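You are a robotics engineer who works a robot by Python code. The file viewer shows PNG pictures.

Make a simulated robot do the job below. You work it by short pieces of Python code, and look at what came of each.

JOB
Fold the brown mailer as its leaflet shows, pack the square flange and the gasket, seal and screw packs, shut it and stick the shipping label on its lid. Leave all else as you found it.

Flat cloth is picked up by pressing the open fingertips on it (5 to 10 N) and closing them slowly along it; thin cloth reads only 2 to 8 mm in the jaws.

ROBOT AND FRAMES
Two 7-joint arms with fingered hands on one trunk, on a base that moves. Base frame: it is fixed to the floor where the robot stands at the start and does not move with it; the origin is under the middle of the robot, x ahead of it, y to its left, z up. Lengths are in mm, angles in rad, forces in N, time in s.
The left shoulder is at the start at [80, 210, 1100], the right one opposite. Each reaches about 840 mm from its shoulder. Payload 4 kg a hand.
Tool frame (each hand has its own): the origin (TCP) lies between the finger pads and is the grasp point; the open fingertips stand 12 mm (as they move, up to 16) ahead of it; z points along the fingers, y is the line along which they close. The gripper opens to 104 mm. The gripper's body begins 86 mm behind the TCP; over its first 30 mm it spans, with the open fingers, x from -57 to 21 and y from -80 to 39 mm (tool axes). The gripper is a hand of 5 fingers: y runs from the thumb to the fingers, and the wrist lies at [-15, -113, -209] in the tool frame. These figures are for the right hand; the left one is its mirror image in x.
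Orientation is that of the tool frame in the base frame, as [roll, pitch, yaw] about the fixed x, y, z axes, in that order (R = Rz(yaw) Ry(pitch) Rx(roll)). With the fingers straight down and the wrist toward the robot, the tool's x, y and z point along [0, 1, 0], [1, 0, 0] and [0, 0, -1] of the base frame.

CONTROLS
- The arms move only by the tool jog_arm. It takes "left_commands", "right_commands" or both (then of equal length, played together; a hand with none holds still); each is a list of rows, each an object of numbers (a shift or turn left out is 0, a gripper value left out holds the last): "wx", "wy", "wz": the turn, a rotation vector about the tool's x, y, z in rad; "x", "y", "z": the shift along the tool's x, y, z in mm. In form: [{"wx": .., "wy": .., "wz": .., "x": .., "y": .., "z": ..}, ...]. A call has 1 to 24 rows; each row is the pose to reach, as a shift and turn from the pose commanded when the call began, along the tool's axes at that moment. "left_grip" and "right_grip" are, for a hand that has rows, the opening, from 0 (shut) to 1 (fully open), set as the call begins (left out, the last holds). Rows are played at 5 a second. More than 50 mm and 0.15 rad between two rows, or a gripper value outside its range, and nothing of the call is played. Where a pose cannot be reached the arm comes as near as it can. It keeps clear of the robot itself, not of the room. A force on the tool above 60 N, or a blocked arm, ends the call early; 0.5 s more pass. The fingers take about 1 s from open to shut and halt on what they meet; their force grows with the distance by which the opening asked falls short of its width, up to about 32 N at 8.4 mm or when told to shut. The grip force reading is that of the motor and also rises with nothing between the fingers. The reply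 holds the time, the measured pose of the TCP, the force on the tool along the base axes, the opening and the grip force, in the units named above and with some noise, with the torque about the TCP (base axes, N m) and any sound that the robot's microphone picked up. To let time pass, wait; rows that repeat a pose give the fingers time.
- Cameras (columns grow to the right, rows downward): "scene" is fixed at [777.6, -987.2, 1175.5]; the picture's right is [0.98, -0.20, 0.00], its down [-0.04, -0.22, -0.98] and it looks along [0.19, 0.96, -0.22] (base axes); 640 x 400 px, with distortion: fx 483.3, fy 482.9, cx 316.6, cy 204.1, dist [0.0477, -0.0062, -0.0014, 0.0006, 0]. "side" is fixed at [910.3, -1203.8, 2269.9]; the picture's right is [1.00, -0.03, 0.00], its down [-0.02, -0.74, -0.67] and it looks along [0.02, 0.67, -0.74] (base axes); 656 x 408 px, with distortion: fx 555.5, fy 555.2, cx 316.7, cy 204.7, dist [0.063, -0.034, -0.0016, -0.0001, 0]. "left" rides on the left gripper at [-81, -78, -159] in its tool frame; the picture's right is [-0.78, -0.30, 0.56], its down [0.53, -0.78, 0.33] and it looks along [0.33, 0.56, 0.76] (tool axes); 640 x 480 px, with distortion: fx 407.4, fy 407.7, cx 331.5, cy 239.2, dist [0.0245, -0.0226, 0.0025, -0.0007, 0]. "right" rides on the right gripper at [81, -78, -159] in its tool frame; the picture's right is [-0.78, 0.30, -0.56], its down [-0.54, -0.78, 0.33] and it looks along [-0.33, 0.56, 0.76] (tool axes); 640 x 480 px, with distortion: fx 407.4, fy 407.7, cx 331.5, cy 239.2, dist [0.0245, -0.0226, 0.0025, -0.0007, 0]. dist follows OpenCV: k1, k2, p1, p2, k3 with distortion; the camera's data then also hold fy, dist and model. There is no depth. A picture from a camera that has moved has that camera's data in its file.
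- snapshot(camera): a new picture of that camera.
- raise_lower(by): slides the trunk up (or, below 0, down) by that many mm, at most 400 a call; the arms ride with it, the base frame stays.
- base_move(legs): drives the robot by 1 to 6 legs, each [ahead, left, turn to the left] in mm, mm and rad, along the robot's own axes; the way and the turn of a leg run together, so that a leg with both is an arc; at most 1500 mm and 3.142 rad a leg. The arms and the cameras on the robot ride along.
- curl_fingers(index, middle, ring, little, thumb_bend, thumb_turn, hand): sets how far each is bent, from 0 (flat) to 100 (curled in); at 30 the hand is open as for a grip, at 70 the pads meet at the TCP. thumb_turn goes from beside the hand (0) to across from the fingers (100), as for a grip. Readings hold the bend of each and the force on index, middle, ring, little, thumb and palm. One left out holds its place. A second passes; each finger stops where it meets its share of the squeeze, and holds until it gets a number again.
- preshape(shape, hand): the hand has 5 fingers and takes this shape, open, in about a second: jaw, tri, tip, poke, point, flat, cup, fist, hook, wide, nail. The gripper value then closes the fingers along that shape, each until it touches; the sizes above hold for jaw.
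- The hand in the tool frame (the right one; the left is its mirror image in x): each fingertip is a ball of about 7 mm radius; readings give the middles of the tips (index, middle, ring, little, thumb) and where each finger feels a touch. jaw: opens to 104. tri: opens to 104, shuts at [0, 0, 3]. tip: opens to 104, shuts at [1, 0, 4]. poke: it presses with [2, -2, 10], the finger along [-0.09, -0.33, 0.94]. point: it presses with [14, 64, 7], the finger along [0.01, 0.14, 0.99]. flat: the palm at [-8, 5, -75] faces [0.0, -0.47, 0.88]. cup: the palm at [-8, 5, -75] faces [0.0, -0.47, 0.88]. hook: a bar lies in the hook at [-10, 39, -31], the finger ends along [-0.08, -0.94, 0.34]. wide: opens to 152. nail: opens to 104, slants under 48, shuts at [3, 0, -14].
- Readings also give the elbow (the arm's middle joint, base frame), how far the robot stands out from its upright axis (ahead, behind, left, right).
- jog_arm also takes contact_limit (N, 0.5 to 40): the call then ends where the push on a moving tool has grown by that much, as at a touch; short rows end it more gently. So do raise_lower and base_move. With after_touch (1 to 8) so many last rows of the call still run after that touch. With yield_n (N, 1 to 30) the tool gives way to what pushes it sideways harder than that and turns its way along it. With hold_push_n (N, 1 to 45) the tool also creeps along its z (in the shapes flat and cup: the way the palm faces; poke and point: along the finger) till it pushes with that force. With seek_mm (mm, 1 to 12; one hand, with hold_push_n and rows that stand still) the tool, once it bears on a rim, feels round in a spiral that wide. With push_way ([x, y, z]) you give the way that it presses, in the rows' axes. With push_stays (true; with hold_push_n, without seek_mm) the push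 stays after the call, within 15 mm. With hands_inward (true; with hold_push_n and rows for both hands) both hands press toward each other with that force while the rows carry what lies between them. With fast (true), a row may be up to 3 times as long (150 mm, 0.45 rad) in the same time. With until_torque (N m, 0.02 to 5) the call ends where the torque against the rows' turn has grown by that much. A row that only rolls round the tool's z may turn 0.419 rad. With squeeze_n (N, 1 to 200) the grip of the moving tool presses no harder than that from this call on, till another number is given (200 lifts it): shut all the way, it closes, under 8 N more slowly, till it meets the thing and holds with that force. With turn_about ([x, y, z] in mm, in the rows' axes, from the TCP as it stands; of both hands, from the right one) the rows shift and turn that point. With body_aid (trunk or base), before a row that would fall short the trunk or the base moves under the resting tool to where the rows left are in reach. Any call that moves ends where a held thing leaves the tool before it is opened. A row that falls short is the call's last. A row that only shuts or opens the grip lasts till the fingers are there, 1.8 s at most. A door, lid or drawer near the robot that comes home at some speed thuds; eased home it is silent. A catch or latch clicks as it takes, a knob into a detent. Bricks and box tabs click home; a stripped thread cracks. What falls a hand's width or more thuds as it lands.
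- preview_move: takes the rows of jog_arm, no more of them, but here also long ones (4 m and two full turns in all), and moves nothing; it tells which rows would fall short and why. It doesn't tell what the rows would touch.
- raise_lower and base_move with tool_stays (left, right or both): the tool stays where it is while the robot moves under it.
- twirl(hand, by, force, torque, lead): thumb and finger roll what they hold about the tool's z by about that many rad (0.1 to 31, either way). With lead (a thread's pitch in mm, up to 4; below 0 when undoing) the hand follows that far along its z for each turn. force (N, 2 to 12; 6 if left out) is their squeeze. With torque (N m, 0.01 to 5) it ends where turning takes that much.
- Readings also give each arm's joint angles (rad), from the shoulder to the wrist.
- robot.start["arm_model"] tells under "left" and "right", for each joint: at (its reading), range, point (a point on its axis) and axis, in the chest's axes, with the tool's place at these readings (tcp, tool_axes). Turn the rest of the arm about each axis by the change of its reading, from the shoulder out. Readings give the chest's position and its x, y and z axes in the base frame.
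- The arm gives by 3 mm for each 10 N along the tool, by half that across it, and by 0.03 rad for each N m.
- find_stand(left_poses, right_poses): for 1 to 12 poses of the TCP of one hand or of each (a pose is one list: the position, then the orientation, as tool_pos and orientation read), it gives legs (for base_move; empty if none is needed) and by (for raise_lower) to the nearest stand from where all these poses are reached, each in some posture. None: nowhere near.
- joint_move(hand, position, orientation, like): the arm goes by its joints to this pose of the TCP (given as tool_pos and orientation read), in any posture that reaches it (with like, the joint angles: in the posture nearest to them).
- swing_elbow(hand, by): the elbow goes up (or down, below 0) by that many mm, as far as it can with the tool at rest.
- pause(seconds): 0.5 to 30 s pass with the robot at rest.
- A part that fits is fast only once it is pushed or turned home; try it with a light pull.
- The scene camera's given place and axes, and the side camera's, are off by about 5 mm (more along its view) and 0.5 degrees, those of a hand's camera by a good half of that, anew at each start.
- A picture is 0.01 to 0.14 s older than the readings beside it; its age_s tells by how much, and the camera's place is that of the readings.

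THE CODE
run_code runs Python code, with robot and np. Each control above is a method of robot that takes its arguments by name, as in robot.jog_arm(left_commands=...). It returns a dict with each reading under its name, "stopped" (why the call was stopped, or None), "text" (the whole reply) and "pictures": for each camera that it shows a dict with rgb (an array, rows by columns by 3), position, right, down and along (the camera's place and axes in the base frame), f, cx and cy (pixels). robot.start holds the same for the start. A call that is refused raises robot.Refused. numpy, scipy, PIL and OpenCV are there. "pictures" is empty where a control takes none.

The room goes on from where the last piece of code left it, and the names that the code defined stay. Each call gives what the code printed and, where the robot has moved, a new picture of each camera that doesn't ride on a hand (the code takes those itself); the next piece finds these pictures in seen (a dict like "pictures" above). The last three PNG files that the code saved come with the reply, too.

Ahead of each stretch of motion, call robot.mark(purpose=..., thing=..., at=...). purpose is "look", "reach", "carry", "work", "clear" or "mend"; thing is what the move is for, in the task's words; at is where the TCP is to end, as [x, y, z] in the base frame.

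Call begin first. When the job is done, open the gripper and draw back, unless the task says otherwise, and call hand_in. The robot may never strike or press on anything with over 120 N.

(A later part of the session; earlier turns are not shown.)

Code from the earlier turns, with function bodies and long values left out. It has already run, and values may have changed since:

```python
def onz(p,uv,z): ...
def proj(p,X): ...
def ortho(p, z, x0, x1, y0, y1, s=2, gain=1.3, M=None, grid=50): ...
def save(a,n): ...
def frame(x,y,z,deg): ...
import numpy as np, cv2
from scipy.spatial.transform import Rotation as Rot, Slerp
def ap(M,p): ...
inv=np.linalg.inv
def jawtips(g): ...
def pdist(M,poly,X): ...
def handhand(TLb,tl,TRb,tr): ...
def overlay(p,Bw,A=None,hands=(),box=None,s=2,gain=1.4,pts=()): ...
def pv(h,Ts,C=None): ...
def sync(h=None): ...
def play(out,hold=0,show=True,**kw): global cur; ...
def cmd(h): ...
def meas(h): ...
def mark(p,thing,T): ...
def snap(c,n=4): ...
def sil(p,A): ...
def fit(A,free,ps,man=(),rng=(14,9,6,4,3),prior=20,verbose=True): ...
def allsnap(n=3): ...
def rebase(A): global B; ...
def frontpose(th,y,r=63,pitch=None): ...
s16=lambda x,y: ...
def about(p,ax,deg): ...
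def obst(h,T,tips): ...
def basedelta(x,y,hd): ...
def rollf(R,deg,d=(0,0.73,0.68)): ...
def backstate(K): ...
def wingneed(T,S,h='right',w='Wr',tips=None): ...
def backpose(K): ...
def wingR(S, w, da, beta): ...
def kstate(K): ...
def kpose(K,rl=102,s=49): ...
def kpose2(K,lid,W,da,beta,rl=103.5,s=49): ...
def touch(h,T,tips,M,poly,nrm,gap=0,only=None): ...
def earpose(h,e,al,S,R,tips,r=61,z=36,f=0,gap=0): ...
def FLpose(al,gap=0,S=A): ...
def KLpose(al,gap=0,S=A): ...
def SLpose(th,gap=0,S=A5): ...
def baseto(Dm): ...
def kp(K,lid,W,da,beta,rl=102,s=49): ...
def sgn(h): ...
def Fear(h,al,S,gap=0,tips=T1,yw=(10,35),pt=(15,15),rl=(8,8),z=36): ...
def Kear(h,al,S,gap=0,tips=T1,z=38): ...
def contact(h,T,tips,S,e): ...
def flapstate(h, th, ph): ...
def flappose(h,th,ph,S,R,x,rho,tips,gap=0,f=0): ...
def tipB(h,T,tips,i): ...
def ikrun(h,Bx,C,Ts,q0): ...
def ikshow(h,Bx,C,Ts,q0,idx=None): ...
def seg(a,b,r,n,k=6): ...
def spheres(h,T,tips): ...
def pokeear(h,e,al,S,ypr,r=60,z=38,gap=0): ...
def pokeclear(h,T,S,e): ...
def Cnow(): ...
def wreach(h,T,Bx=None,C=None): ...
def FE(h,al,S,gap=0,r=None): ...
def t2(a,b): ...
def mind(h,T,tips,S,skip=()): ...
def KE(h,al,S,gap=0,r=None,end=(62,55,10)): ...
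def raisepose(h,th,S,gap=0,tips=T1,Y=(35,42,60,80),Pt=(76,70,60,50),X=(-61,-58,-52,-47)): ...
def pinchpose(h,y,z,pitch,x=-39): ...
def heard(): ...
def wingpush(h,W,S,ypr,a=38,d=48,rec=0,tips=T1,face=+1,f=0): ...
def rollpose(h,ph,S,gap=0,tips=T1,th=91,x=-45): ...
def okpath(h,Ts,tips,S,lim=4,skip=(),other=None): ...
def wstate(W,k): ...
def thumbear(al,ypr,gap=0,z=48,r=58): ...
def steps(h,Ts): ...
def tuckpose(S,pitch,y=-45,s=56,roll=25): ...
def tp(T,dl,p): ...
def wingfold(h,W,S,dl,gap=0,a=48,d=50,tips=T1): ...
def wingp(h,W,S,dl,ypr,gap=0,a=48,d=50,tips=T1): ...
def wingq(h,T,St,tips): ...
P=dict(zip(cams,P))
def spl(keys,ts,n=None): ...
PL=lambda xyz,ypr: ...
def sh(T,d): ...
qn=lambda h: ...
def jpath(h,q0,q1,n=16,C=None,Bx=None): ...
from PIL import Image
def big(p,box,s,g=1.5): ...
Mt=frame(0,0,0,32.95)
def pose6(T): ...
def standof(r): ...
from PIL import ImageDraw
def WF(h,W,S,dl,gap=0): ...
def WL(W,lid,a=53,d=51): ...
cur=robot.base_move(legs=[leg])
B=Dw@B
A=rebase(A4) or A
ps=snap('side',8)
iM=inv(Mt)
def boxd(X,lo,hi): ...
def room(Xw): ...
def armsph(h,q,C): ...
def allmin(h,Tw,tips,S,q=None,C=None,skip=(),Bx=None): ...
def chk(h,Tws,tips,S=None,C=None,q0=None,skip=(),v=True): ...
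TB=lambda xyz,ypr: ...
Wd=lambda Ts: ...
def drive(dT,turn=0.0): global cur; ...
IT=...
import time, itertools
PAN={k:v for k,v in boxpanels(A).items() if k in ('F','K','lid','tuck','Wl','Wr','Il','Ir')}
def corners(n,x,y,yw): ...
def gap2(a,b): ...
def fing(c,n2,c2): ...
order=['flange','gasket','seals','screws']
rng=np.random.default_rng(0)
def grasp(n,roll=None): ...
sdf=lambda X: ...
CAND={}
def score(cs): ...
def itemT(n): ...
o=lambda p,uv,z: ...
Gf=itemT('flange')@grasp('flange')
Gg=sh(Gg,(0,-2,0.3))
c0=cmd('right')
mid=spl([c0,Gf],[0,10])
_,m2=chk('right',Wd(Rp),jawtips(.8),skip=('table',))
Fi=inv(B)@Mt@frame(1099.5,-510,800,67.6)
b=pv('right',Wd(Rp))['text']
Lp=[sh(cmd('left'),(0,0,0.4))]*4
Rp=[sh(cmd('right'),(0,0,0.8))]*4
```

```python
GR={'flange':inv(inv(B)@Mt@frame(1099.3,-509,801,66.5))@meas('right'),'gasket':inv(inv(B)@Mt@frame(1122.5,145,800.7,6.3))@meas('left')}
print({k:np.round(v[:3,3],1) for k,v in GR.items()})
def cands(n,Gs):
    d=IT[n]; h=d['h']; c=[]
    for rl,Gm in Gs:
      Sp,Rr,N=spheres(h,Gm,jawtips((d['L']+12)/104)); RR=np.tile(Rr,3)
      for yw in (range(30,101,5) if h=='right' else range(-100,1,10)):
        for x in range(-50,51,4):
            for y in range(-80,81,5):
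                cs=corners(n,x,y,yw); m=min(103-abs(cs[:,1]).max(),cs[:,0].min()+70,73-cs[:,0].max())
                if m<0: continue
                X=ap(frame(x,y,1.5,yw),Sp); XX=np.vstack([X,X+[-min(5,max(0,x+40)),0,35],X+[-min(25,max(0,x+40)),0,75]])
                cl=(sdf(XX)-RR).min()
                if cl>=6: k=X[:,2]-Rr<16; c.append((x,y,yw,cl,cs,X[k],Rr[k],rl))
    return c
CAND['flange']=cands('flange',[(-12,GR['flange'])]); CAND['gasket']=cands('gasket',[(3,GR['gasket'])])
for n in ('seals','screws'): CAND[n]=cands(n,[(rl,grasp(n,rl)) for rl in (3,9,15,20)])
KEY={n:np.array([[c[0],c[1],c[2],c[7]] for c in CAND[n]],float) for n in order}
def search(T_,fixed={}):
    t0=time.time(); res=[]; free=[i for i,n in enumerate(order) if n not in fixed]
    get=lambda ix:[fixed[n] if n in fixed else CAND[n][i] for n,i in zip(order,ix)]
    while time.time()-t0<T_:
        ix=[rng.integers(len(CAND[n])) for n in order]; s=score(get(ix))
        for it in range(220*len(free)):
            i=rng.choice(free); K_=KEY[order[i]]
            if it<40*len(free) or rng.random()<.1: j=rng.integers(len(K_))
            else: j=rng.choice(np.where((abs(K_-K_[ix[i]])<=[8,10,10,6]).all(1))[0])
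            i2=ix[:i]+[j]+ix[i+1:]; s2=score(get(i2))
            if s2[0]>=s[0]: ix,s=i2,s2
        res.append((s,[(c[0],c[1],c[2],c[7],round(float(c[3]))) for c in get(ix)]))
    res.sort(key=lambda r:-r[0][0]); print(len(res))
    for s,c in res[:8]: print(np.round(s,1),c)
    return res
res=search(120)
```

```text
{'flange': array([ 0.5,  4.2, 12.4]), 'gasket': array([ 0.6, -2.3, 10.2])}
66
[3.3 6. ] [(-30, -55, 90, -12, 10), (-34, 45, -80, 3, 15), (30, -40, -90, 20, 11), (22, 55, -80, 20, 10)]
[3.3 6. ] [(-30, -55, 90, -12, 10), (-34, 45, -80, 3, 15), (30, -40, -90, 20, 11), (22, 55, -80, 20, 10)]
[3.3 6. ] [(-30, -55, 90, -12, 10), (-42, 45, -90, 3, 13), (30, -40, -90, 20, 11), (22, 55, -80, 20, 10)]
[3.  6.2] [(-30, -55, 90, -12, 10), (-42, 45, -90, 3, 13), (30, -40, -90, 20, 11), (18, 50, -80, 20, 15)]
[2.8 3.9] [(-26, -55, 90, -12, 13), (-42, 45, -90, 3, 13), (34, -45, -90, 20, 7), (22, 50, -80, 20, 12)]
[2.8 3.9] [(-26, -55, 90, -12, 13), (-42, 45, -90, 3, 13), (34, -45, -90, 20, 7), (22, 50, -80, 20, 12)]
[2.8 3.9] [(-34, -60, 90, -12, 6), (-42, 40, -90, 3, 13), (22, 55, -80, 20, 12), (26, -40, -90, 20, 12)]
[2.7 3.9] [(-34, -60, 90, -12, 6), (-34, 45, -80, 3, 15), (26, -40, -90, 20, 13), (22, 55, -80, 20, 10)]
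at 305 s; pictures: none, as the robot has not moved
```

```python
sync()
LAY={'flange':(-30,-55,90),'gasket':(-41,45,-90),'seals':(30,-40,-90),'screws':(22,55,-80)}
def putT(n): x,y,yw=LAY[n]; return frame(x,y,1.5,yw)@GR[n]
def rotz(T,deg): T=T.copy(); T[:3,:3]=Rot.from_euler('z',deg,degrees=True).as_matrix()@T[:3,:3]; return T
def at(T,xyz): T=T.copy(); T[:3,3]=xyz; return T
Pf=putT('flange'); Pg=putT('gasket'); print(np.round(Pf[:3,3],1),np.round(Pg[:3,3],1))
c0=cmd('right'); l0=cmd('left')
Rk=[c0,sh(c0,(-2,1,12)),sh(rotz(c0,2),(-35,14,62)),at(rotz(c0,8),(120,-240,122)),at(rotz(c0,18),(-15,-222,128)),at(rotz(Pf,-5),(-62,-150,124)),at(Pf,(-50,-72,112)),sh(Pf,(-4,0,62)),sh(Pf,(0,0,26))]
Rp=spl(Rk,[0,1,3,7,11,14,17,19,21])
Lk=[l0,sh(l0,(-2,0,12)),sh(rotz(l0,-5),(-40,-8,65)),at(rotz(l0,-35),(170,300,125)),at(rotz(l0,-68),(-10,250,130)),at(rotz(Pg,6),(-52,205,125))]
Lp=spl(Lk,[0,1,3,9,16,21])
print(steps('right',Rp),steps('left',Lp))
tR=np.array(cur['right_fingertips']); tL=np.array(cur['left_fingertips'])*[-1,1,1]
chk('right',Wd(Rp),tR,skip=('table',)); chk('left',Wd(Lp),tL,skip=('table',))
def itemclear(n,Ts):
    d=IT[n]; X=np.array([[a*d['L']/2,b*d['W']/2,z] for a in (-1,0,1) for b in (-1,0,1) for z in (0,d['H'])])
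    out=[]
    for T in Ts:
        Y=ap(T@inv(GR[n]),X); o=room(ap(B,Y)); o.pop('table')
        out.append(round(min([v.min() for v in o.values()]+[pdist(M,poly,Y).min() for M,poly in PAN.values()])))
    return out
print(itemclear('flange',Rp),itemclear('gasket',Lp)); print(min(handhand(a,tL,b,tR)[0] for a,b in zip(Lp,Rp)))
a=pv('left',Wd(Lp))['text']; b=pv('right',Wd(Rp+[Pf]))['text']; print(a[:200],b[:200])
```

```text
[-34.2 -54.5  13.9] [-43.3  44.4  11.7]
(np.float64(38.07611337727093), 0.0528540977214768) (np.float64(35.748765408639635), 0.0872664625997166)
right [27.1, 43.7, 70.0, 80.9, 95.8, 72.0, 51.7, 40.6, 41.0, 41.5, 42.6, 44.4, 28.8, 28.2, 37.1, 29.9, 26.2, 20.8, 20.4, 18.4, 18.0] (18.0, 'F', 'thumb1') err 0.0 q [1.13, 1.45, -1.74, 2.17, -1.5, 0.86, 2.39] q4 [0.8 2.2] elbow z 1045
left [16.2, 29.3, 51.6, 75.5, 95.6, 89.6, 84.0, 78.3, 72.9, 68.7, 66.2, 65.5, 66.0, 66.9, 67.0, 65.6, 63.9, 61.5, 58.4, 54.7, 47.9] (16.2, 'wall', 'middle1') err 0.0 q [1.26, 1.08, -1.08, 2.32, 1.72, -1.63, -0.38] q4 [0.7 2.3] elbow z 947
[70, 83, 85, 82, 87, 65, 51, 45, 41, 42, 44, 52, 44, 35, 32, 28, 24, 15, 18, 20, 20] [42, 55, 71, 84, 97, 110, 123, 135, 145, 148, 129, 117, 111, 106, 100, 94, 87, 80, 72, 64, 56]
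146.4
every row is in reach
left fingertips at the last pose, as now bent (base frame): [[656.0, 287.0, 921.0], [668.0, 299.0, 922.0], [679.0, 311.0, 927.0], [687.0, 324.0, 941.0], [595.0, 351.0, 923.0]] every row is in reach
right fingertips at the last pose, as now bent (base frame): [[791.0, 163.0, 808.0], [804.0, 174.0, 811.0], [820.0, 179.0, 819.0], [819.0, 200.0, 833.0], [836.0, 114.0, 810.0]]
at 305 s; pictures: scene, side
```

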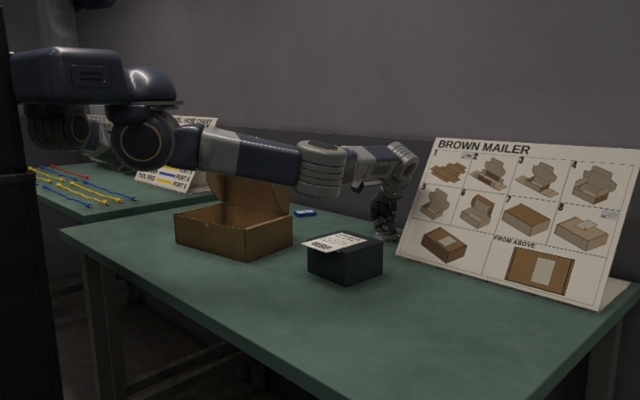

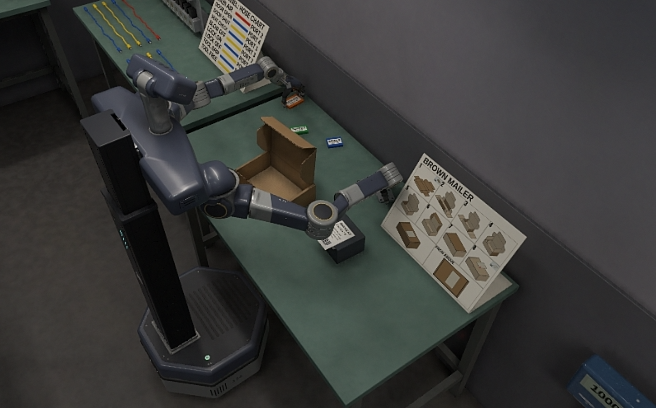

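```python
mark('carry','square flange',Pf)
r=play({'left':Lp[:2],'right':Rp[:2]})
P['right']=snap('right',2); P['left']=snap('left',2)
def itemov(n,c,box,s=2,T=None):
    d=IT[n]; h=d['h']; M=B@(meas(h)@inv(GR[n]) if T is None else T)
    im=Image.fromarray(big(P[c],box,s,1.5)); dr=ImageDraw.Draw(im)
    for z in (0,d['H']):
        X=ap(M,np.array([[a*d['L']/2,b*d['W']/2,z] for a,b in ((1,1),(-1,1),(-1,-1),(1,-1),(1,1))]))
        uv=(np.array(proj(P[c],X))+.5-np.array(box[:2]))*s; dr.line([tuple(u) for u in uv],fill=(0,255,255))
    return np.array(im)
save(np.hstack([itemov('gasket','left',(200,160,520,480)),itemov('flange','right',(140,160,460,480))]),'a.png')
```

```text
t 306.0 stopped: None []
  left tcp [379.6 348.8  49.3] ypr [-5.5 -0.1  3. ] cmd-meas [ 0.2  0.9 -0.9] F [ 1.2 -0.4 -0.7] w 75.6 ff [8.8, 4.8, 2.0, 0.0, 15.1, 0.0]
    tips [[424.2, 338.0, 45.3], [427.6, 355.6, 45.6], [426.5, 372.2, 50.1], [427.1, 387.3, 65.0], [337.0, 353.1, 46.1]] elbow [-20. 451. 207.] q [0.66, 1.3, -1.12, 0.87, 0.93, -1.08, 0.14]
  right tcp [ 259.2 -280.4   46.2] ypr [ 55.7  -0.1 -12. ] cmd-meas [-1.8  0.9  2.4] F [-0.5  0.9 -2.8] w 49.4 ff [10.3, 4.3, 0.1, 0.0, 14.0, 0.0]
    tips [[272.9, -251.6, 40.6], [285.2, -262.3, 45.0], [294.0, -276.2, 51.4], [312.7, -271.0, 65.5], [239.0, -311.5, 44.0]] elbow [-137. -377.  257.] q [0.76, 1.45, -1.48, 0.87, -1.23, 1.07, 1.96]
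  note: ["left joints allow a turn about the tool's z of: [0.698, -1.396]", "right joints allow a turn about the tool's z of: [0.524, -0.524]"]
at 306 s; pictures: scene, side, a.png
```

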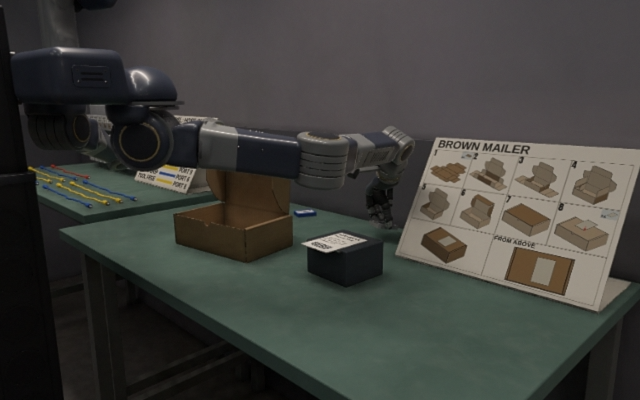

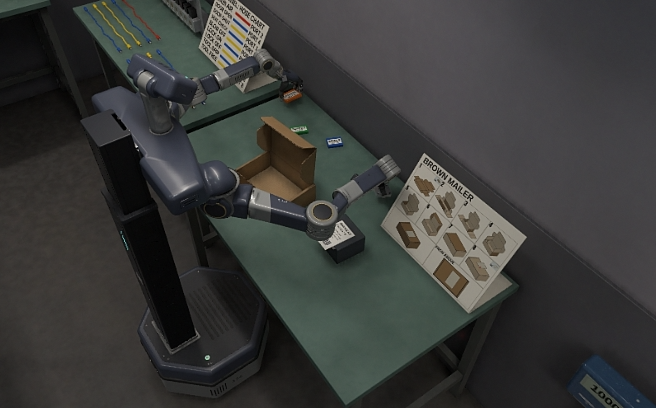

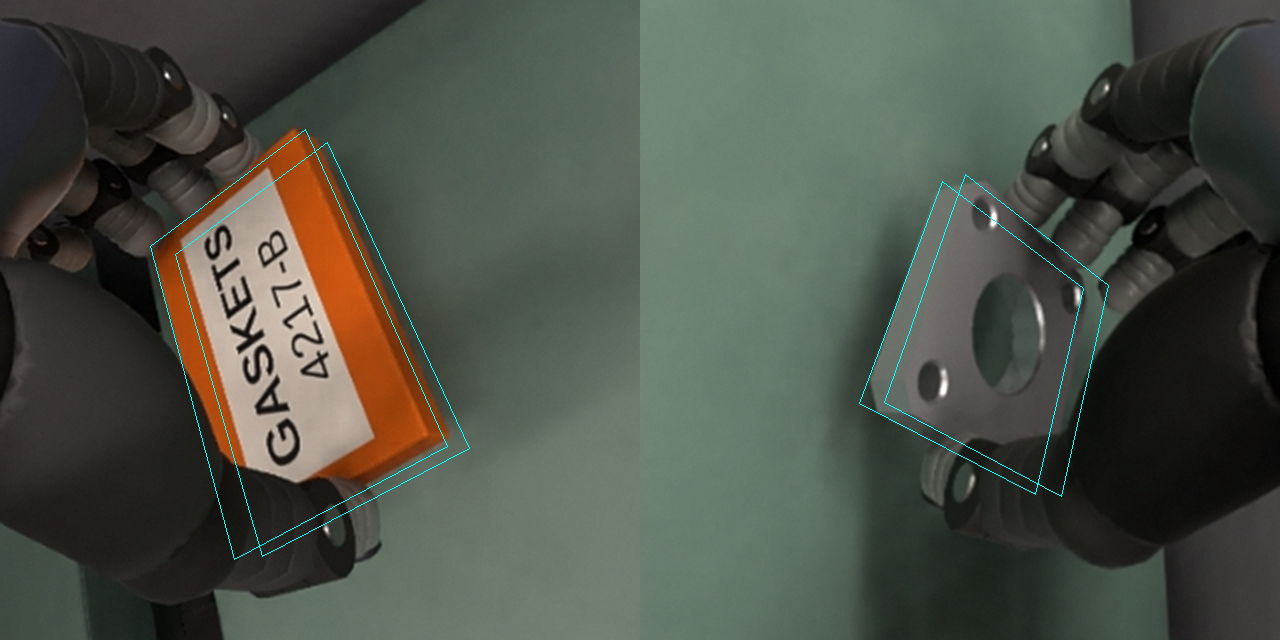

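```python
A4=fit(A,['x','y','yaw'],[snap('side',3),snap('scene',3)])
assert abs(A4['x'])<4 and abs(A4['y'])<4
r=play({'left':Lp[2:],'right':Rp[2:]})
allsnap(3)
save(overlay(P['right'],B,A,s=1.6),'a.png'); save(overlay(P['left'],B,A,s=1.6),'b.png')
save(np.hstack([itemov('gasket','left',(200,160,520,480)),itemov('flange','right',(140,160,460,480))]),'c.png')
```

```text
fit {'x': '2.7(0.2)', 'y': '2.2(0.3)', 'yaw': '0.2(0.2)'} n [215, 268] med 0.58
t 310.9 stopped: None []
  left tcp [-53.5 204.1 123.6] ypr [-84.5   0.3   2.7] cmd-meas [1.5 0.9 1.4] F [-0.4  0.2 -0.6] w 73.3 ff [9.1, 5.6, 1.4, 0.1, 15.1, 0.0]
    tips [[-55.4, 156.4, 119.5], [-37.7, 158.3, 120.1], [-23.4, 164.6, 124.5], [-6.6, 164.9, 139.3], [-58.3, 246.1, 120.6]] elbow [-161.  530.  145.] q [1.25, 1.08, -1.08, 2.33, 1.72, -1.63, -0.36]
  right tcp [-31.2 -54.4  35.5] ypr [ 86.6   0.3 -12. ] cmd-meas [-3.  -0.1  4.4] F [ 0.1 -0.3 -2.4] w 49.3 ff [10.8, 3.1, 0.0, 0.1, 13.6, 0.0]
    tips [[-34.2, -22.5, 30.1], [-18.1, -25.4, 34.5], [-3.4, -32.9, 40.8], [9.5, -17.2, 55.8], [-32.4, -91.0, 32.0]] elbow [-230. -418.  260.] q [1.12, 1.45, -1.74, 2.17, -1.52, 0.86, 2.4]
  note: ["left joints allow a turn about the tool's z of: [3.491, -0.349]", "right joints allow a turn about the tool's z of: [0.349, -4.712]"]
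at 311 s; pictures: scene, side, a.png, b.png, c.png
```

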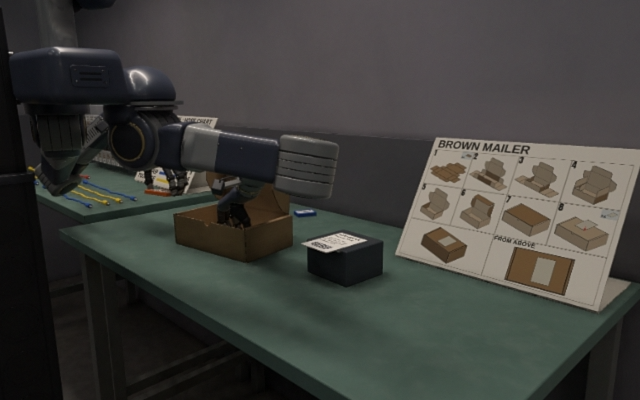

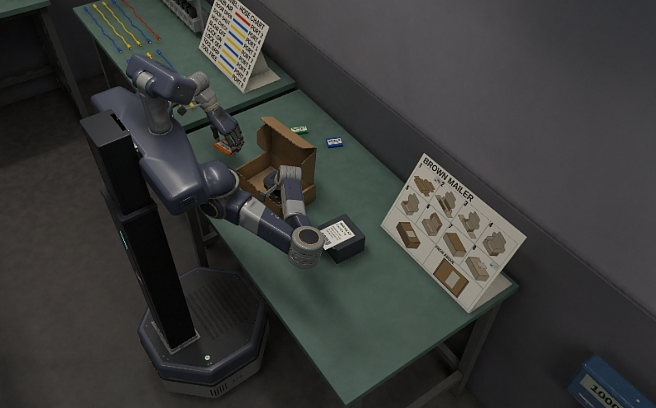

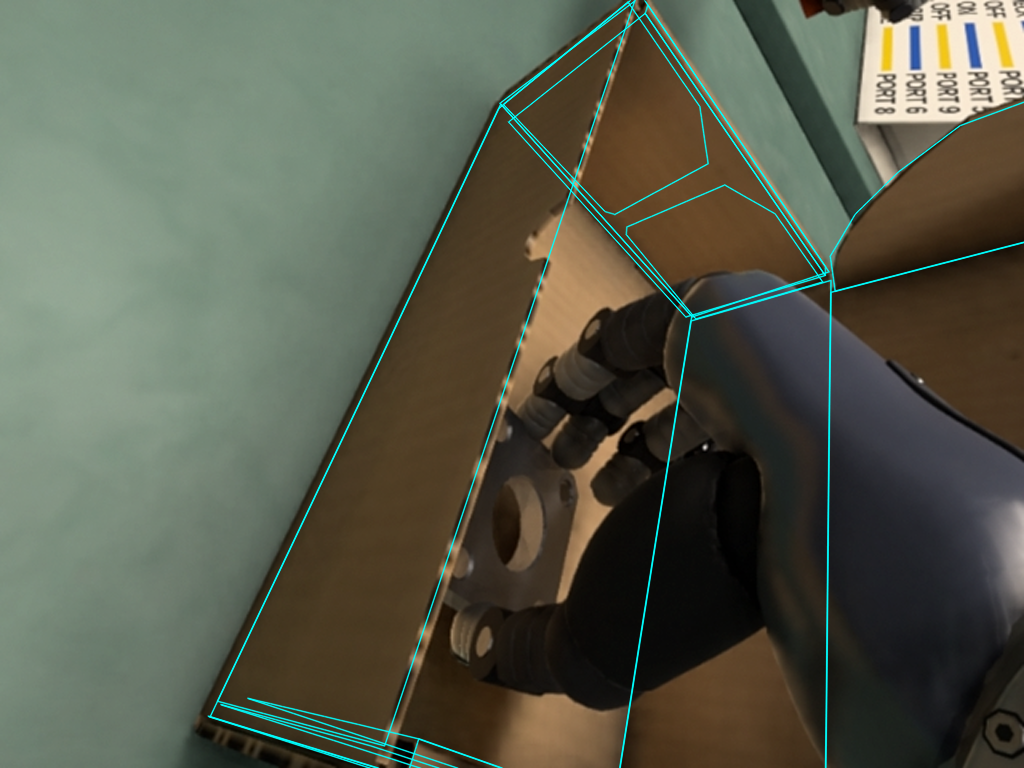

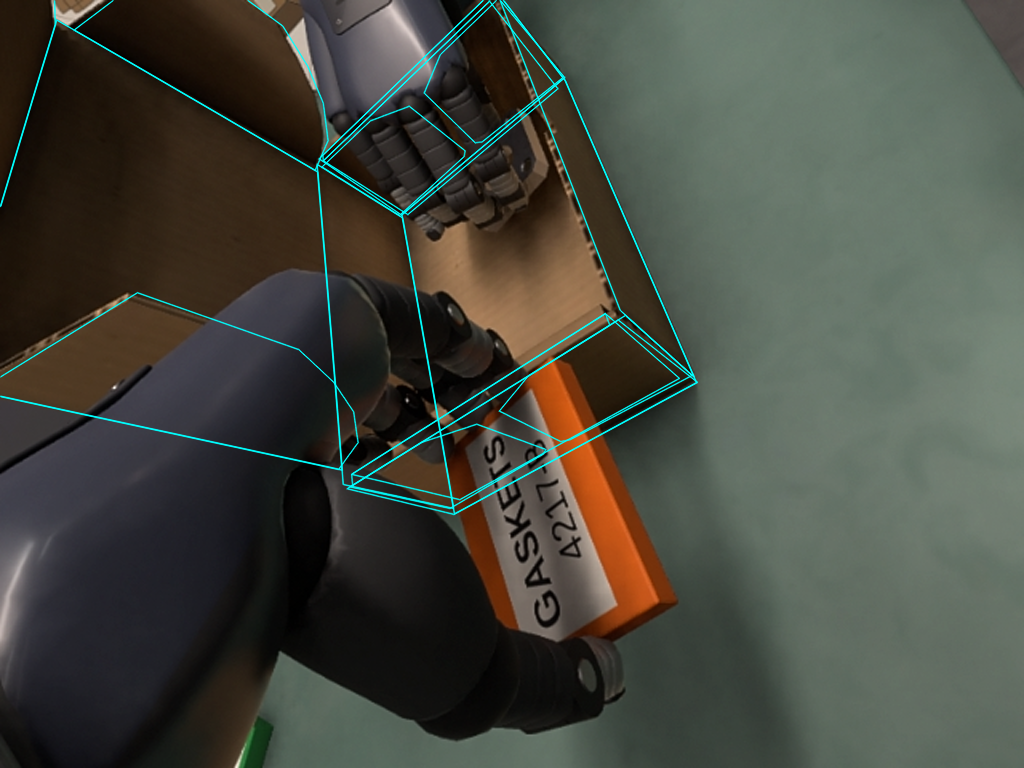

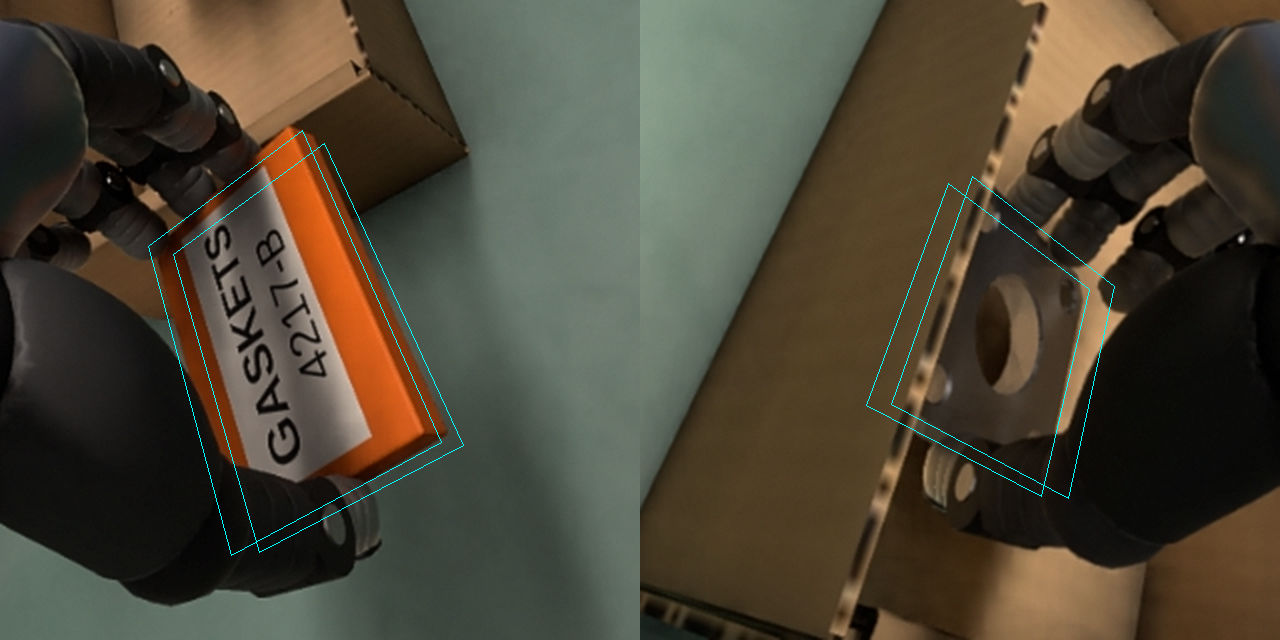

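```python
c0=cmd('right'); d=np.array([-35,-55,15.0])-meas('right')[:3,3]; print(np.round(d,1))
Rp=[sh(c0,d*[.6,.6,.45]),sh(c0,d*[1,1,.75]),sh(c0,d*[1,1,.92]),sh(c0,d)]
r=play({'right':Rp})
print(cur['right_force'])
P['right']=snap('right',2); P['left']=snap('left',2)
save(np.hstack([big(P['left'],(200,20,420,200),3,1.8)[:540],big(P['right'],(220,230,440,410),3,1.8)[:540]]),'a.png')
```

```text
[ -3.8  -0.6 -20.5]
t 312.1 stopped: None []
  left tcp [-53.1 204.3 123.2] ypr [-84.5   0.3   2.7] cmd-meas [1.1 0.7 1.8] F [ 0.2  0.6 -0.8] w 73.3 ff [9.1, 5.6, 1.5, 0.1, 15.2, 0.0]
    tips [[-55.0, 156.5, 119.1], [-37.3, 158.4, 119.7], [-22.9, 164.8, 124.1], [-6.2, 165.0, 138.9], [-57.9, 246.3, 120.2]] elbow [-161.  530.  145.] q [1.25, 1.08, -1.08, 2.33, 1.71, -1.63, -0.36]
  right tcp [-37.1 -55.4  18.7] ypr [ 86.6   0.5 -12.1] cmd-meas [-0.9  0.3  0.7] F [-2.   0.2  2.7] w 49.8 ff [10.2, 10.0, 0.0, 0.1, 14.3, 0.1]
    tips [[-40.5, -24.8, 13.9], [-23.8, -27.7, 18.5], [-9.4, -33.9, 24.1], [3.5, -18.2, 39.2], [-38.0, -92.7, 15.5]] elbow [-235. -419.  252.] q [1.14, 1.41, -1.81, 2.17, -1.58, 0.83, 2.38]
  note: ["right joints allow a turn about the tool's z of: [0.873, -4.712]"]
[-1.6, -1.2, 2.7]
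at 312 s; pictures: scene, side, a.png
```

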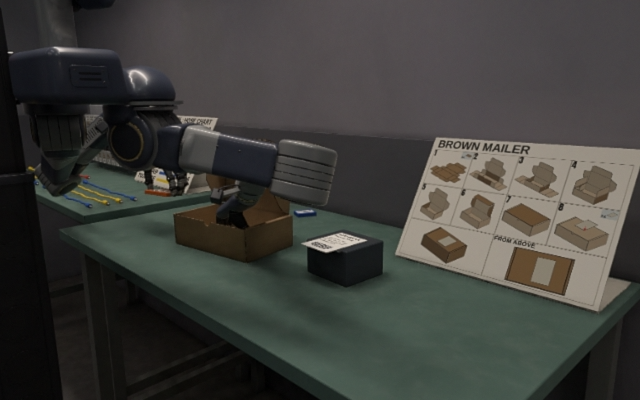

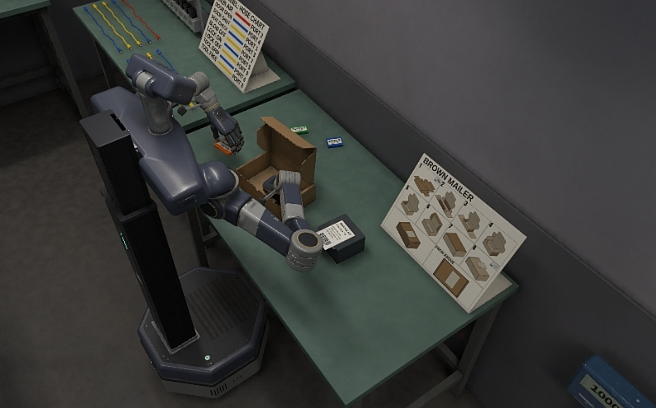

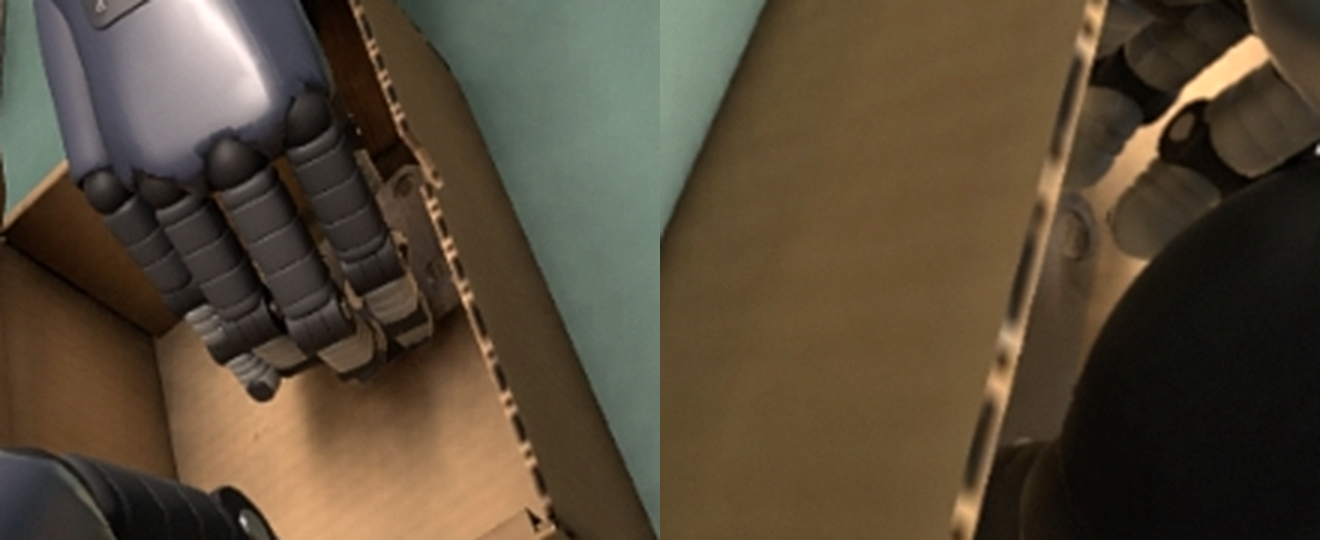

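```python
c0=cmd('right'); l0=cmd('left'); dl_=l0[:3,3]-meas('left')[:3,3]
Rk=[c0,sh(c0,(0.5,0,-0.5)),sh(c0,(0.5,0,0)),sh(c0,(1,0,18)),sh(c0,(-2,-2,58)),at(c0,(-52,-78,116)),at(c0,(-62,-150,128)),at(rotz(c0,3),(-45,-225,140))]
Rp=spl(Rk,[0,1,3,4,6,8,11,14])
Lk=[l0,l0,at(rotz(Pg,3),(-54,130,125)),at(Pg,(-50,62,112)),sh(Pg,(0,1,62)+dl_),sh(Pg,(0,0,24)+dl_)]
Lp=spl(Lk,[0,6,10,13,15,17]); Rp+= [Rp[-1]]*(len(Lp)-len(Rp))
print(steps('right',Rp),steps('left',Lp))
_,m1=chk('right',Wd(Rp),jawtips(.68),skip=('table','base')); _,m2=chk('left',Wd(Lp),tL,skip=('table',))
ic=itemclear('gasket',Lp); hh=min(handhand(a,tL,b,jawtips(.68))[0] for a,b in zip(Lp,Rp)); print(ic,hh)
a=pv('left',Wd(Lp))['text']; b=pv('right',Wd(Rp))['text']
assert m1[0]>4 and m2[0]>8 and min(ic)>5 and hh>40 and a.startswith('every') and b.startswith('every')
mark('carry','gasket pack',Pg)
r=play({'left':Lp,'right':Rp},right_grip=0.68)
allsnap(3)
save(overlay(P['right'],B,A,s=1.6),'a.png'); save(overlay(P['left'],B,A,s=1.6),'b.png')
save(ortho(P['left'],10.5,-90,90,-130,130,s=4,gain=2,M=B,grid=10),'c.png')
```

```text
(np.float64(27.15814476276663), 0.017453292519943313) (np.float64(26.088211675099636), 0.01745329251994331)
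right [8.4, 8.5, 8.6, 13.5, 12.9, 11.5, 16.1, 28.6, 36.2, 40.2, 32.9, 33.5, 43.1, 51.4, 51.4, 51.4, 51.4] (8.4, 'F', 'thumb1') err 0.0 q [1.53, 1.51, -1.32, 1.89, -0.96, 1.47, 1.79] q4 [1.9 2.2] elbow z 1053
left [47.9, 47.9, 47.9, 47.9, 47.9, 47.9, 42.9, 27.6, 18.2, 19.8, 22.8, 30.1, 27.0, 22.1, 22.4, 18.8, 17.5] (17.5, 'Wl', 'flange') err 0.0 q [0.68, 1.03, -1.49, 2.12, 1.17, -1.26, -0.14] q4 [2.1 2.3] elbow z 942
[56, 56, 56, 56, 56, 56, 51, 41, 38, 38, 36, 31, 26, 14, 13, 13, 12] 117.9
t 318.3 stopped: None []
  left tcp [-43.9  46.5  36.3] ypr [-90.7  -0.3   2.8] cmd-meas [ 1.6 -1.3  1.2] F [0.7 0.  0.7] w 73.6 ff [8.9, 5.8, 1.3, 0.1, 15.0, 0.1]
    tips [[-49.5, 0.2, 31.4], [-33.2, -0.7, 32.4], [-16.2, 4.8, 36.9], [-1.5, 2.3, 51.7], [-43.5, 90.3, 33.5]] elbow [-53. 441. 137.] q [0.69, 1.02, -1.48, 2.13, 1.16, -1.27, -0.14]
  right tcp [ -42.4 -226.7  137.8] ypr [ 89.5   0.2 -11.9] cmd-meas [-2.6  1.7  2.2] F [-0.1  1.  -0.4] w 72.5 ff [0.0, 0.0, 0.0, 0.0, 0.0, 0.0]
    tips [[-46.7, -184.5, 133.2], [-30.1, -184.9, 136.2], [-14.6, -184.5, 143.8], [-2.5, -181.8, 159.3], [-42.3, -270.3, 134.9]] elbow [-352. -429.  273.] q [1.54, 1.51, -1.33, 1.9, -0.97, 1.47, 1.79]
  note: ["left joints allow a turn about the tool's z of: [3.316, -1.222]", "right joints allow a turn about the tool's z of: [1.047, -1.571]"]
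at 318 s; pictures: scene, side, a.png, b.png, c.png
```

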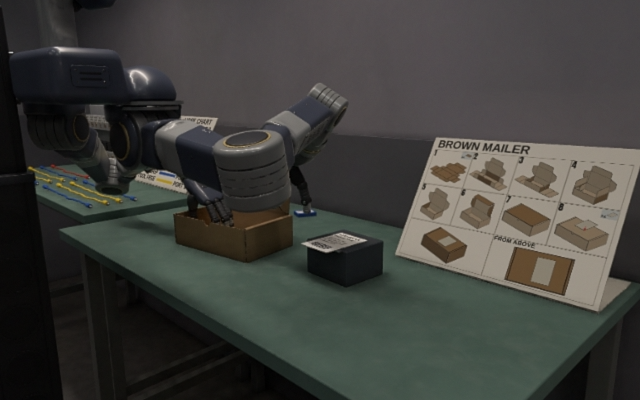

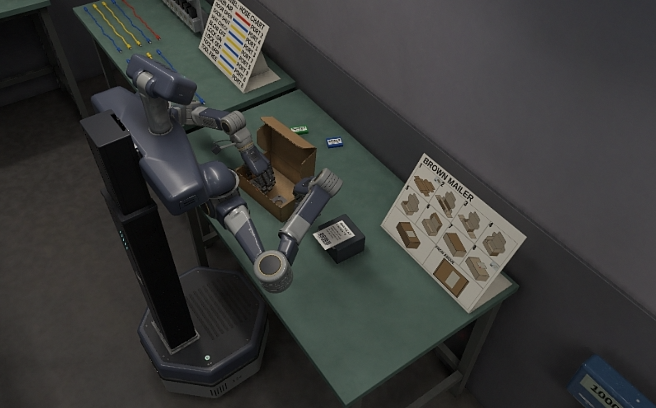

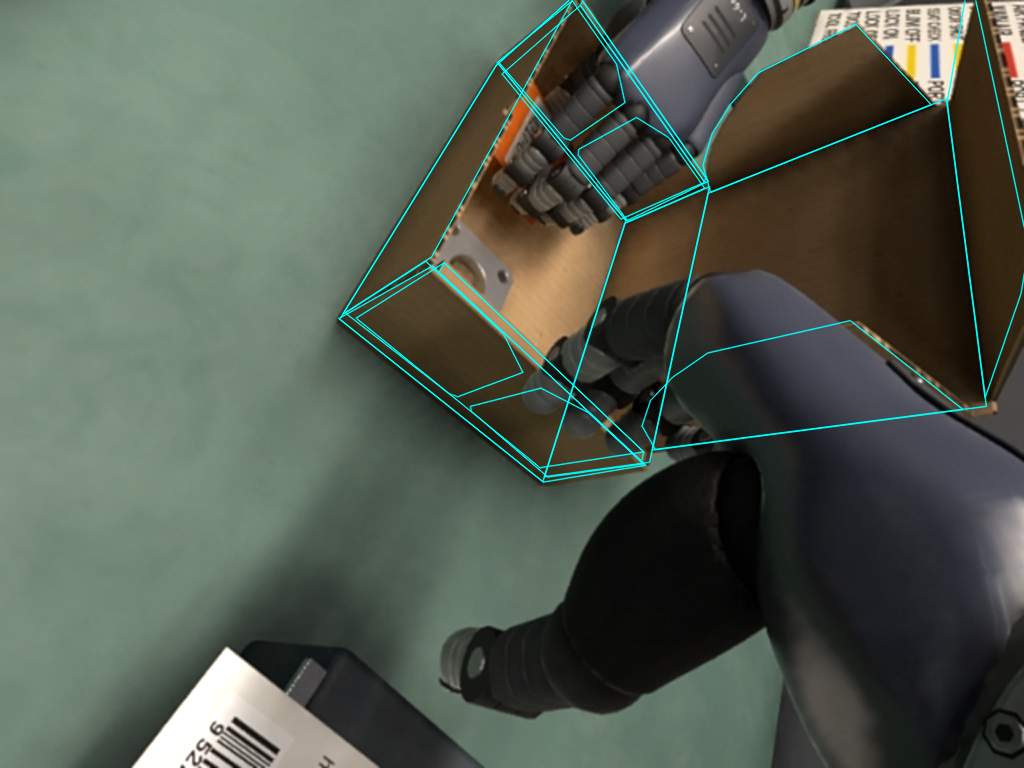

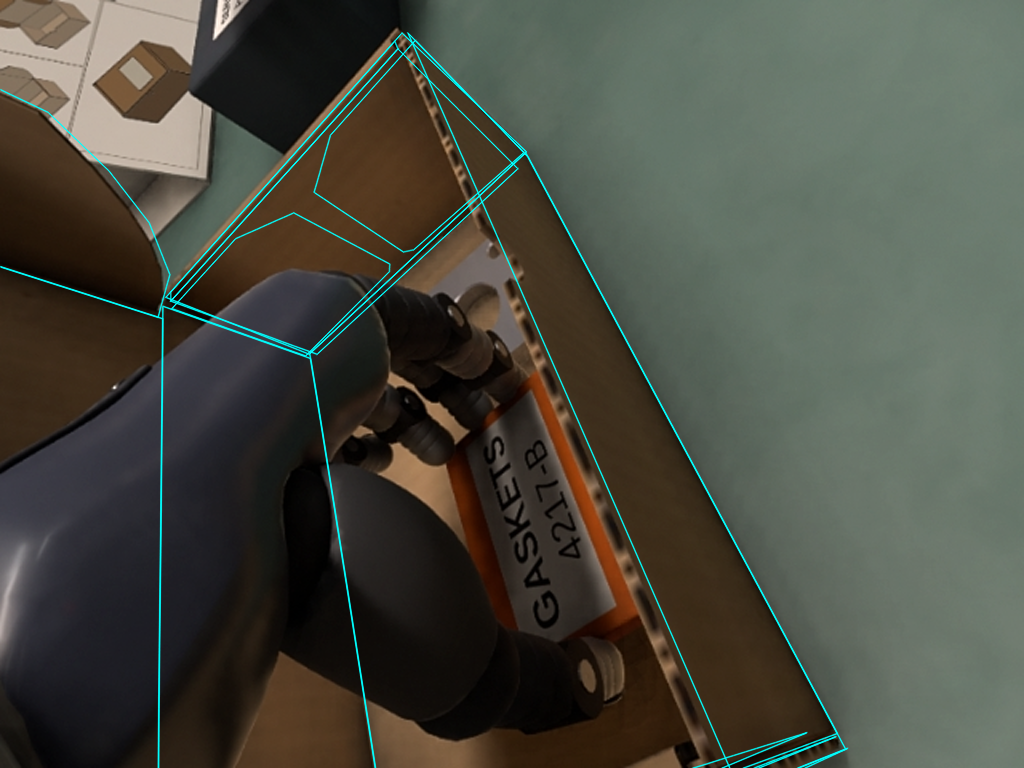

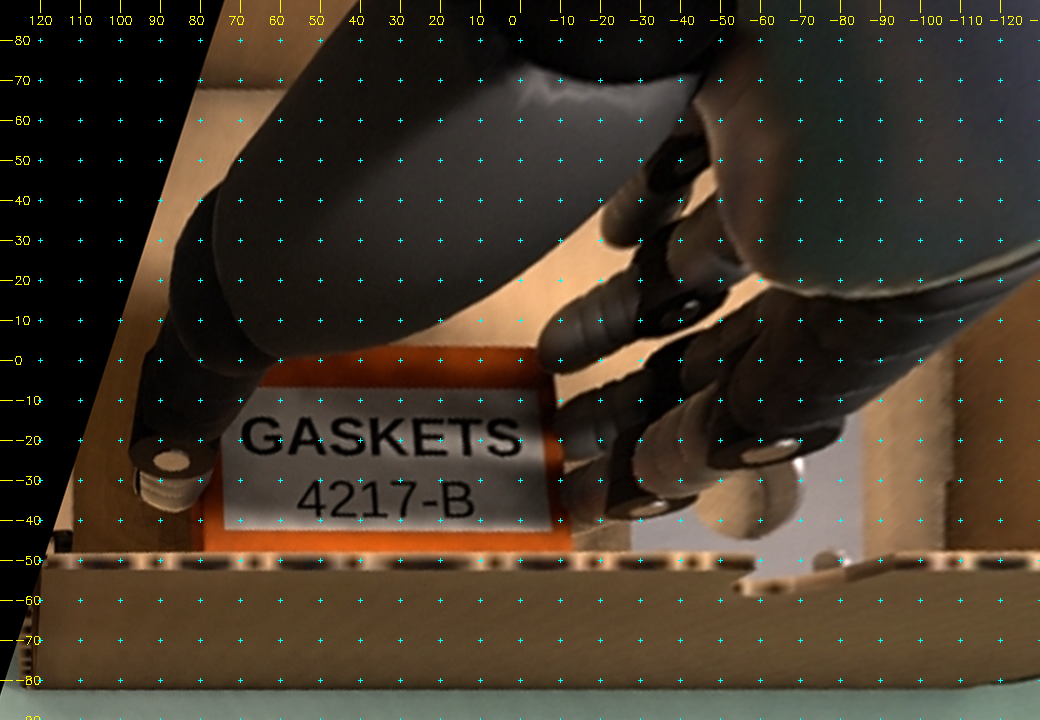

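```python
c0=cmd('left'); d=np.array([-43,45.5,12.0])-meas('left')[:3,3]
Lp=[sh(c0,d*[.6,.6,.45]),sh(c0,d*[1,1,.78]),sh(c0,d*[1,1,.93]),sh(c0,d)]
r=play({'left':Lp})
A['F']=89.5
def exitpath(c0,G,hov=(-12,8,55),yl=215):
    Rk=[c0,c0,sh(c0,(0,0,16)),sh(c0,(-2,1,58)),at(c0,(-52,75,118)),at(rotz(c0,8),(-50,160,132)),at(spl([c0,G],[0,10])[4],(30,yl+25,135)),at(spl([c0,G],[0,10])[7],(190,yl,125)),sh(G,hov)]
    return spl(Rk,[0,2,3,5,7,10,13,17,23])
for rl in (3,9,15,20):
    G_=itemT('seals')@grasp('seals',rl); Lp=exitpath(cmd('left'),G_); print(rl,np.round(G_[:3,3]),steps('left',Lp))
    chk('left',Wd(Lp+[G_]),jawtips(.9),skip=('table','base'))
```

```text
t 319.4 stopped: None []
  left tcp [-42.9  43.4  15.9] ypr [-90.8   0.3   3.4] cmd-meas [ 1.5  0.8 -2.7] F [-2.   2.   5.7] w 73.8 ff [8.8, 5.1, 7.0, 0.0, 15.6, 0.0]
    tips [[-49.7, -2.5, 12.2], [-33.7, -2.4, 13.3], [-16.0, 1.6, 18.0], [-0.8, -0.8, 32.2], [-42.9, 86.0, 12.7]] elbow [-61. 441. 125.] q [0.72, 0.98, -1.56, 2.11, 1.1, -1.22, -0.17]
  right tcp [ -42.6 -226.2  137.8] ypr [ 89.5   0.2 -11.9] cmd-meas [-2.4  1.2  2.2] F [-0.4 -0.   0.1] w 72.5 ff [0.0, 0.0, 0.1, 0.0, 0.0, 0.0]
    tips [[-46.8, -184.1, 133.2], [-30.3, -184.4, 136.2], [-14.7, -184.1, 143.8], [-2.6, -181.4, 159.3], [-42.5, -269.8, 134.9]] elbow [-352. -429.  273.] q [1.54, 1.51, -1.33, 1.9, -0.97, 1.46, 1.78]
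  note: ["left joints allow a turn about the tool's z of: [3.316, -1.222]"]
3 [341.  41.  10.] (np.float64(44.992193521939924), 0.12649771605030272)
left [13.1, 13.1, 13.1, 12.9, 12.1, 13.7, 31.1, 23.8, 17.9, 12.0, 27.7, 51.2, 63.5, 64.7, 70.7, 79.8, 79.3, 65.4, 48.8, 46.0, 61.0, 51.1, 30.9, 17.8] (12.0, 'Wl', 'little3') err 0.0 q [0.14, 1.28, -1.22, 0.77, 0.95, -0.97, 0.18] q4 [0.8 2.3] elbow z 930
9 [341.  41.  10.] (np.float64(44.992193521939924), 0.12769664445734838)
left [13.1, 13.1, 13.1, 12.9, 12.1, 13.7, 31.1, 23.8, 17.9, 12.0, 27.6, 50.2, 66.1, 66.2, 70.9, 83.3, 65.5, 51.7, 32.2, 32.5, 50.7, 52.0, 31.8, 18.7] (12.0, 'Wl', 'little3') err 0.0 q [0.12, 1.28, -1.25, 0.8, 0.84, -0.99, 0.25] q4 [0.8 2.3] elbow z 930
15 [341.  41.  11.] (np.float64(44.992193521939924), 0.13112633298261006)
left [13.1, 13.1, 13.1, 12.9, 12.1, 13.7, 31.1, 23.8, 17.9, 12.0, 27.5, 49.1, 64.4, 64.4, 66.0, 77.5, 52.6, 37.2, 15.6, 20.9, 41.5, 51.8, 27.1, 18.6] (12.0, 'Wl', 'little3') err 0.0 q [0.09, 1.28, -1.28, 0.82, 0.74, -1.02, 0.3] q4 [0.8 2.3] elbow z 930
20 [341.  41.  11.] (np.float64(44.992193521939924), 0.1355694569429348)
left [13.1, 13.1, 13.1, 12.9, 12.1, 13.7, 31.1, 23.8, 17.9, 12.0, 27.4, 48.3, 63.1, 62.4, 62.1, 71.3, 43.0, 25.7, 1.7, 12.4, 35.6, 39.0, 15.0, 7.6] (1.7, 'lid', 'cam') err 0.0 q [0.06, 1.29, -1.31, 0.83, 0.66, -1.05, 0.34] q4 [0.8 2.4] elbow z 930
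at 319 s; pictures: scene, side
```

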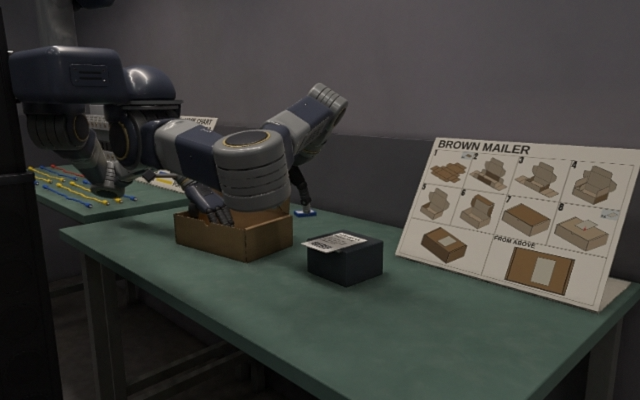

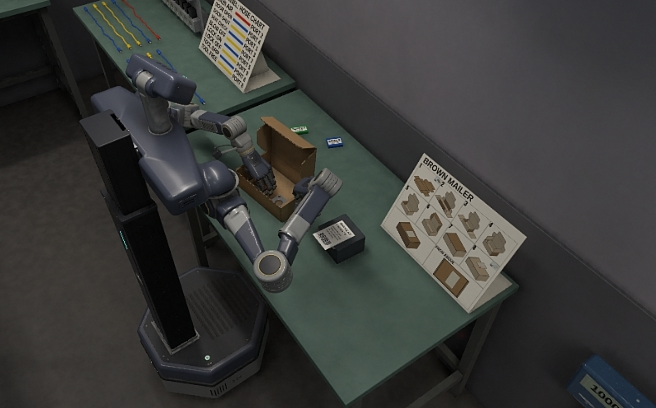

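```python
IT['seals']['roll']=12; Gs=itemT('seals')@grasp('seals')
c0=cmd('left')
def oriat(a,b,t): return spl([a,b],[0,100])[max(0,int(t*100)-1)]
Lk=[c0,c0,sh(c0,(0,0,16)),sh(c0,(-3,1,58)),at(c0,(-55,78,118)),at(oriat(c0,Gs,.05),(-56,175,132)),at(oriat(c0,Gs,.15),(20,235,135)),at(oriat(c0,Gs,.35),(170,225,128)),at(oriat(c0,Gs,.8),(295,125,100)),sh(Gs,(-8,8,52))]
Lp=spl(Lk,[0,2,3,5,7,10,13,17,21,24]); print(steps('left',Lp))
_,m=chk('left',Wd(Lp+[Gs]),jawtips(.9),skip=('table','base'))
a=pv('left',Wd(Lp))['text']; print(a[:30])
assert m[0]>10 and a.startswith('every') and steps('left',Lp)[0]<50
mark('reach','seal pack',Gs)
r=play({'left':Lp},left_grip=0.9)
print(allmin('left',B@meas('left'),jawtips(.9),A,qn('left'),Cnow(),skip=('table','wall')))
allsnap(3)
save(overlay(P['right'],B,A,s=1.6),'a.png'); save(big(P['left'],(0,0,640,480),2,1.3),'b.png')
save(ortho(P['left'],811.5,1050,1190,-240,-100,s=6,gain=1.4,M=Mt,grid=10),'c.png')
```

```text
(np.float64(45.00818137461133), 0.11805334896827248)
left [13.1, 13.1, 13.1, 12.9, 12.1, 13.3, 31.4, 25.1, 24.1, 25.1, 36.3, 48.2, 54.3, 52.3, 54.8, 69.8, 86.6, 95.7, 66.9, 38.3, 46.3, 55.0, 38.9, 28.3, 19.2] (12.1, 'Il', 'thumb3') err 0.0 q [0.11, 1.29, -1.3, 0.81, 0.81, -1.0, 0.28] q4 [0.8 2.3] elbow z 930
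every row is in reach
left fin
t 326.8 stopped: None []
  left tcp [332.2  47.4  63.2] ypr [-31.3  -0.   12. ] cmd-meas [ 0.8  1.4 -0.6] F [-0.7  0.7  0.6] w 94.4 ff [0.1, 0.0, 0.0, 0.0, 0.0, 0.0]
    tips [[375.1, 15.4, 58.7], [384.5, 29.6, 61.6], [392.9, 43.1, 69.0], [398.0, 52.9, 88.4], [285.6, 76.4, 60.1]] elbow [ 37. 313. 226.] q [0.16, 1.36, -1.25, 0.94, 0.82, -1.13, 0.29]
  right tcp [ -42.5 -226.9  137.7] ypr [ 89.5   0.2 -11.9] cmd-meas [-2.5  1.9  2.3] F [ 0.5 -0.2  0.3] w 72.5 ff [0.0, 0.0, 0.0, 0.0, 0.0, 0.0]
    tips [[-46.7, -184.7, 133.1], [-30.2, -185.1, 136.1], [-14.6, -184.7, 143.7], [-2.5, -182.0, 159.2], [-42.4, -270.5, 134.8]] elbow [-354. -426.  274.] q [1.54, 1.51, -1.33, 1.9, -0.97, 1.46, 1.78]
  note: ["left joints allow a turn about the tool's z of: [0.873, -1.396]"]
(32.3, 'lid', 'fore')
at 327 s; pictures: scene, side, a.png, b.png, c.png
```

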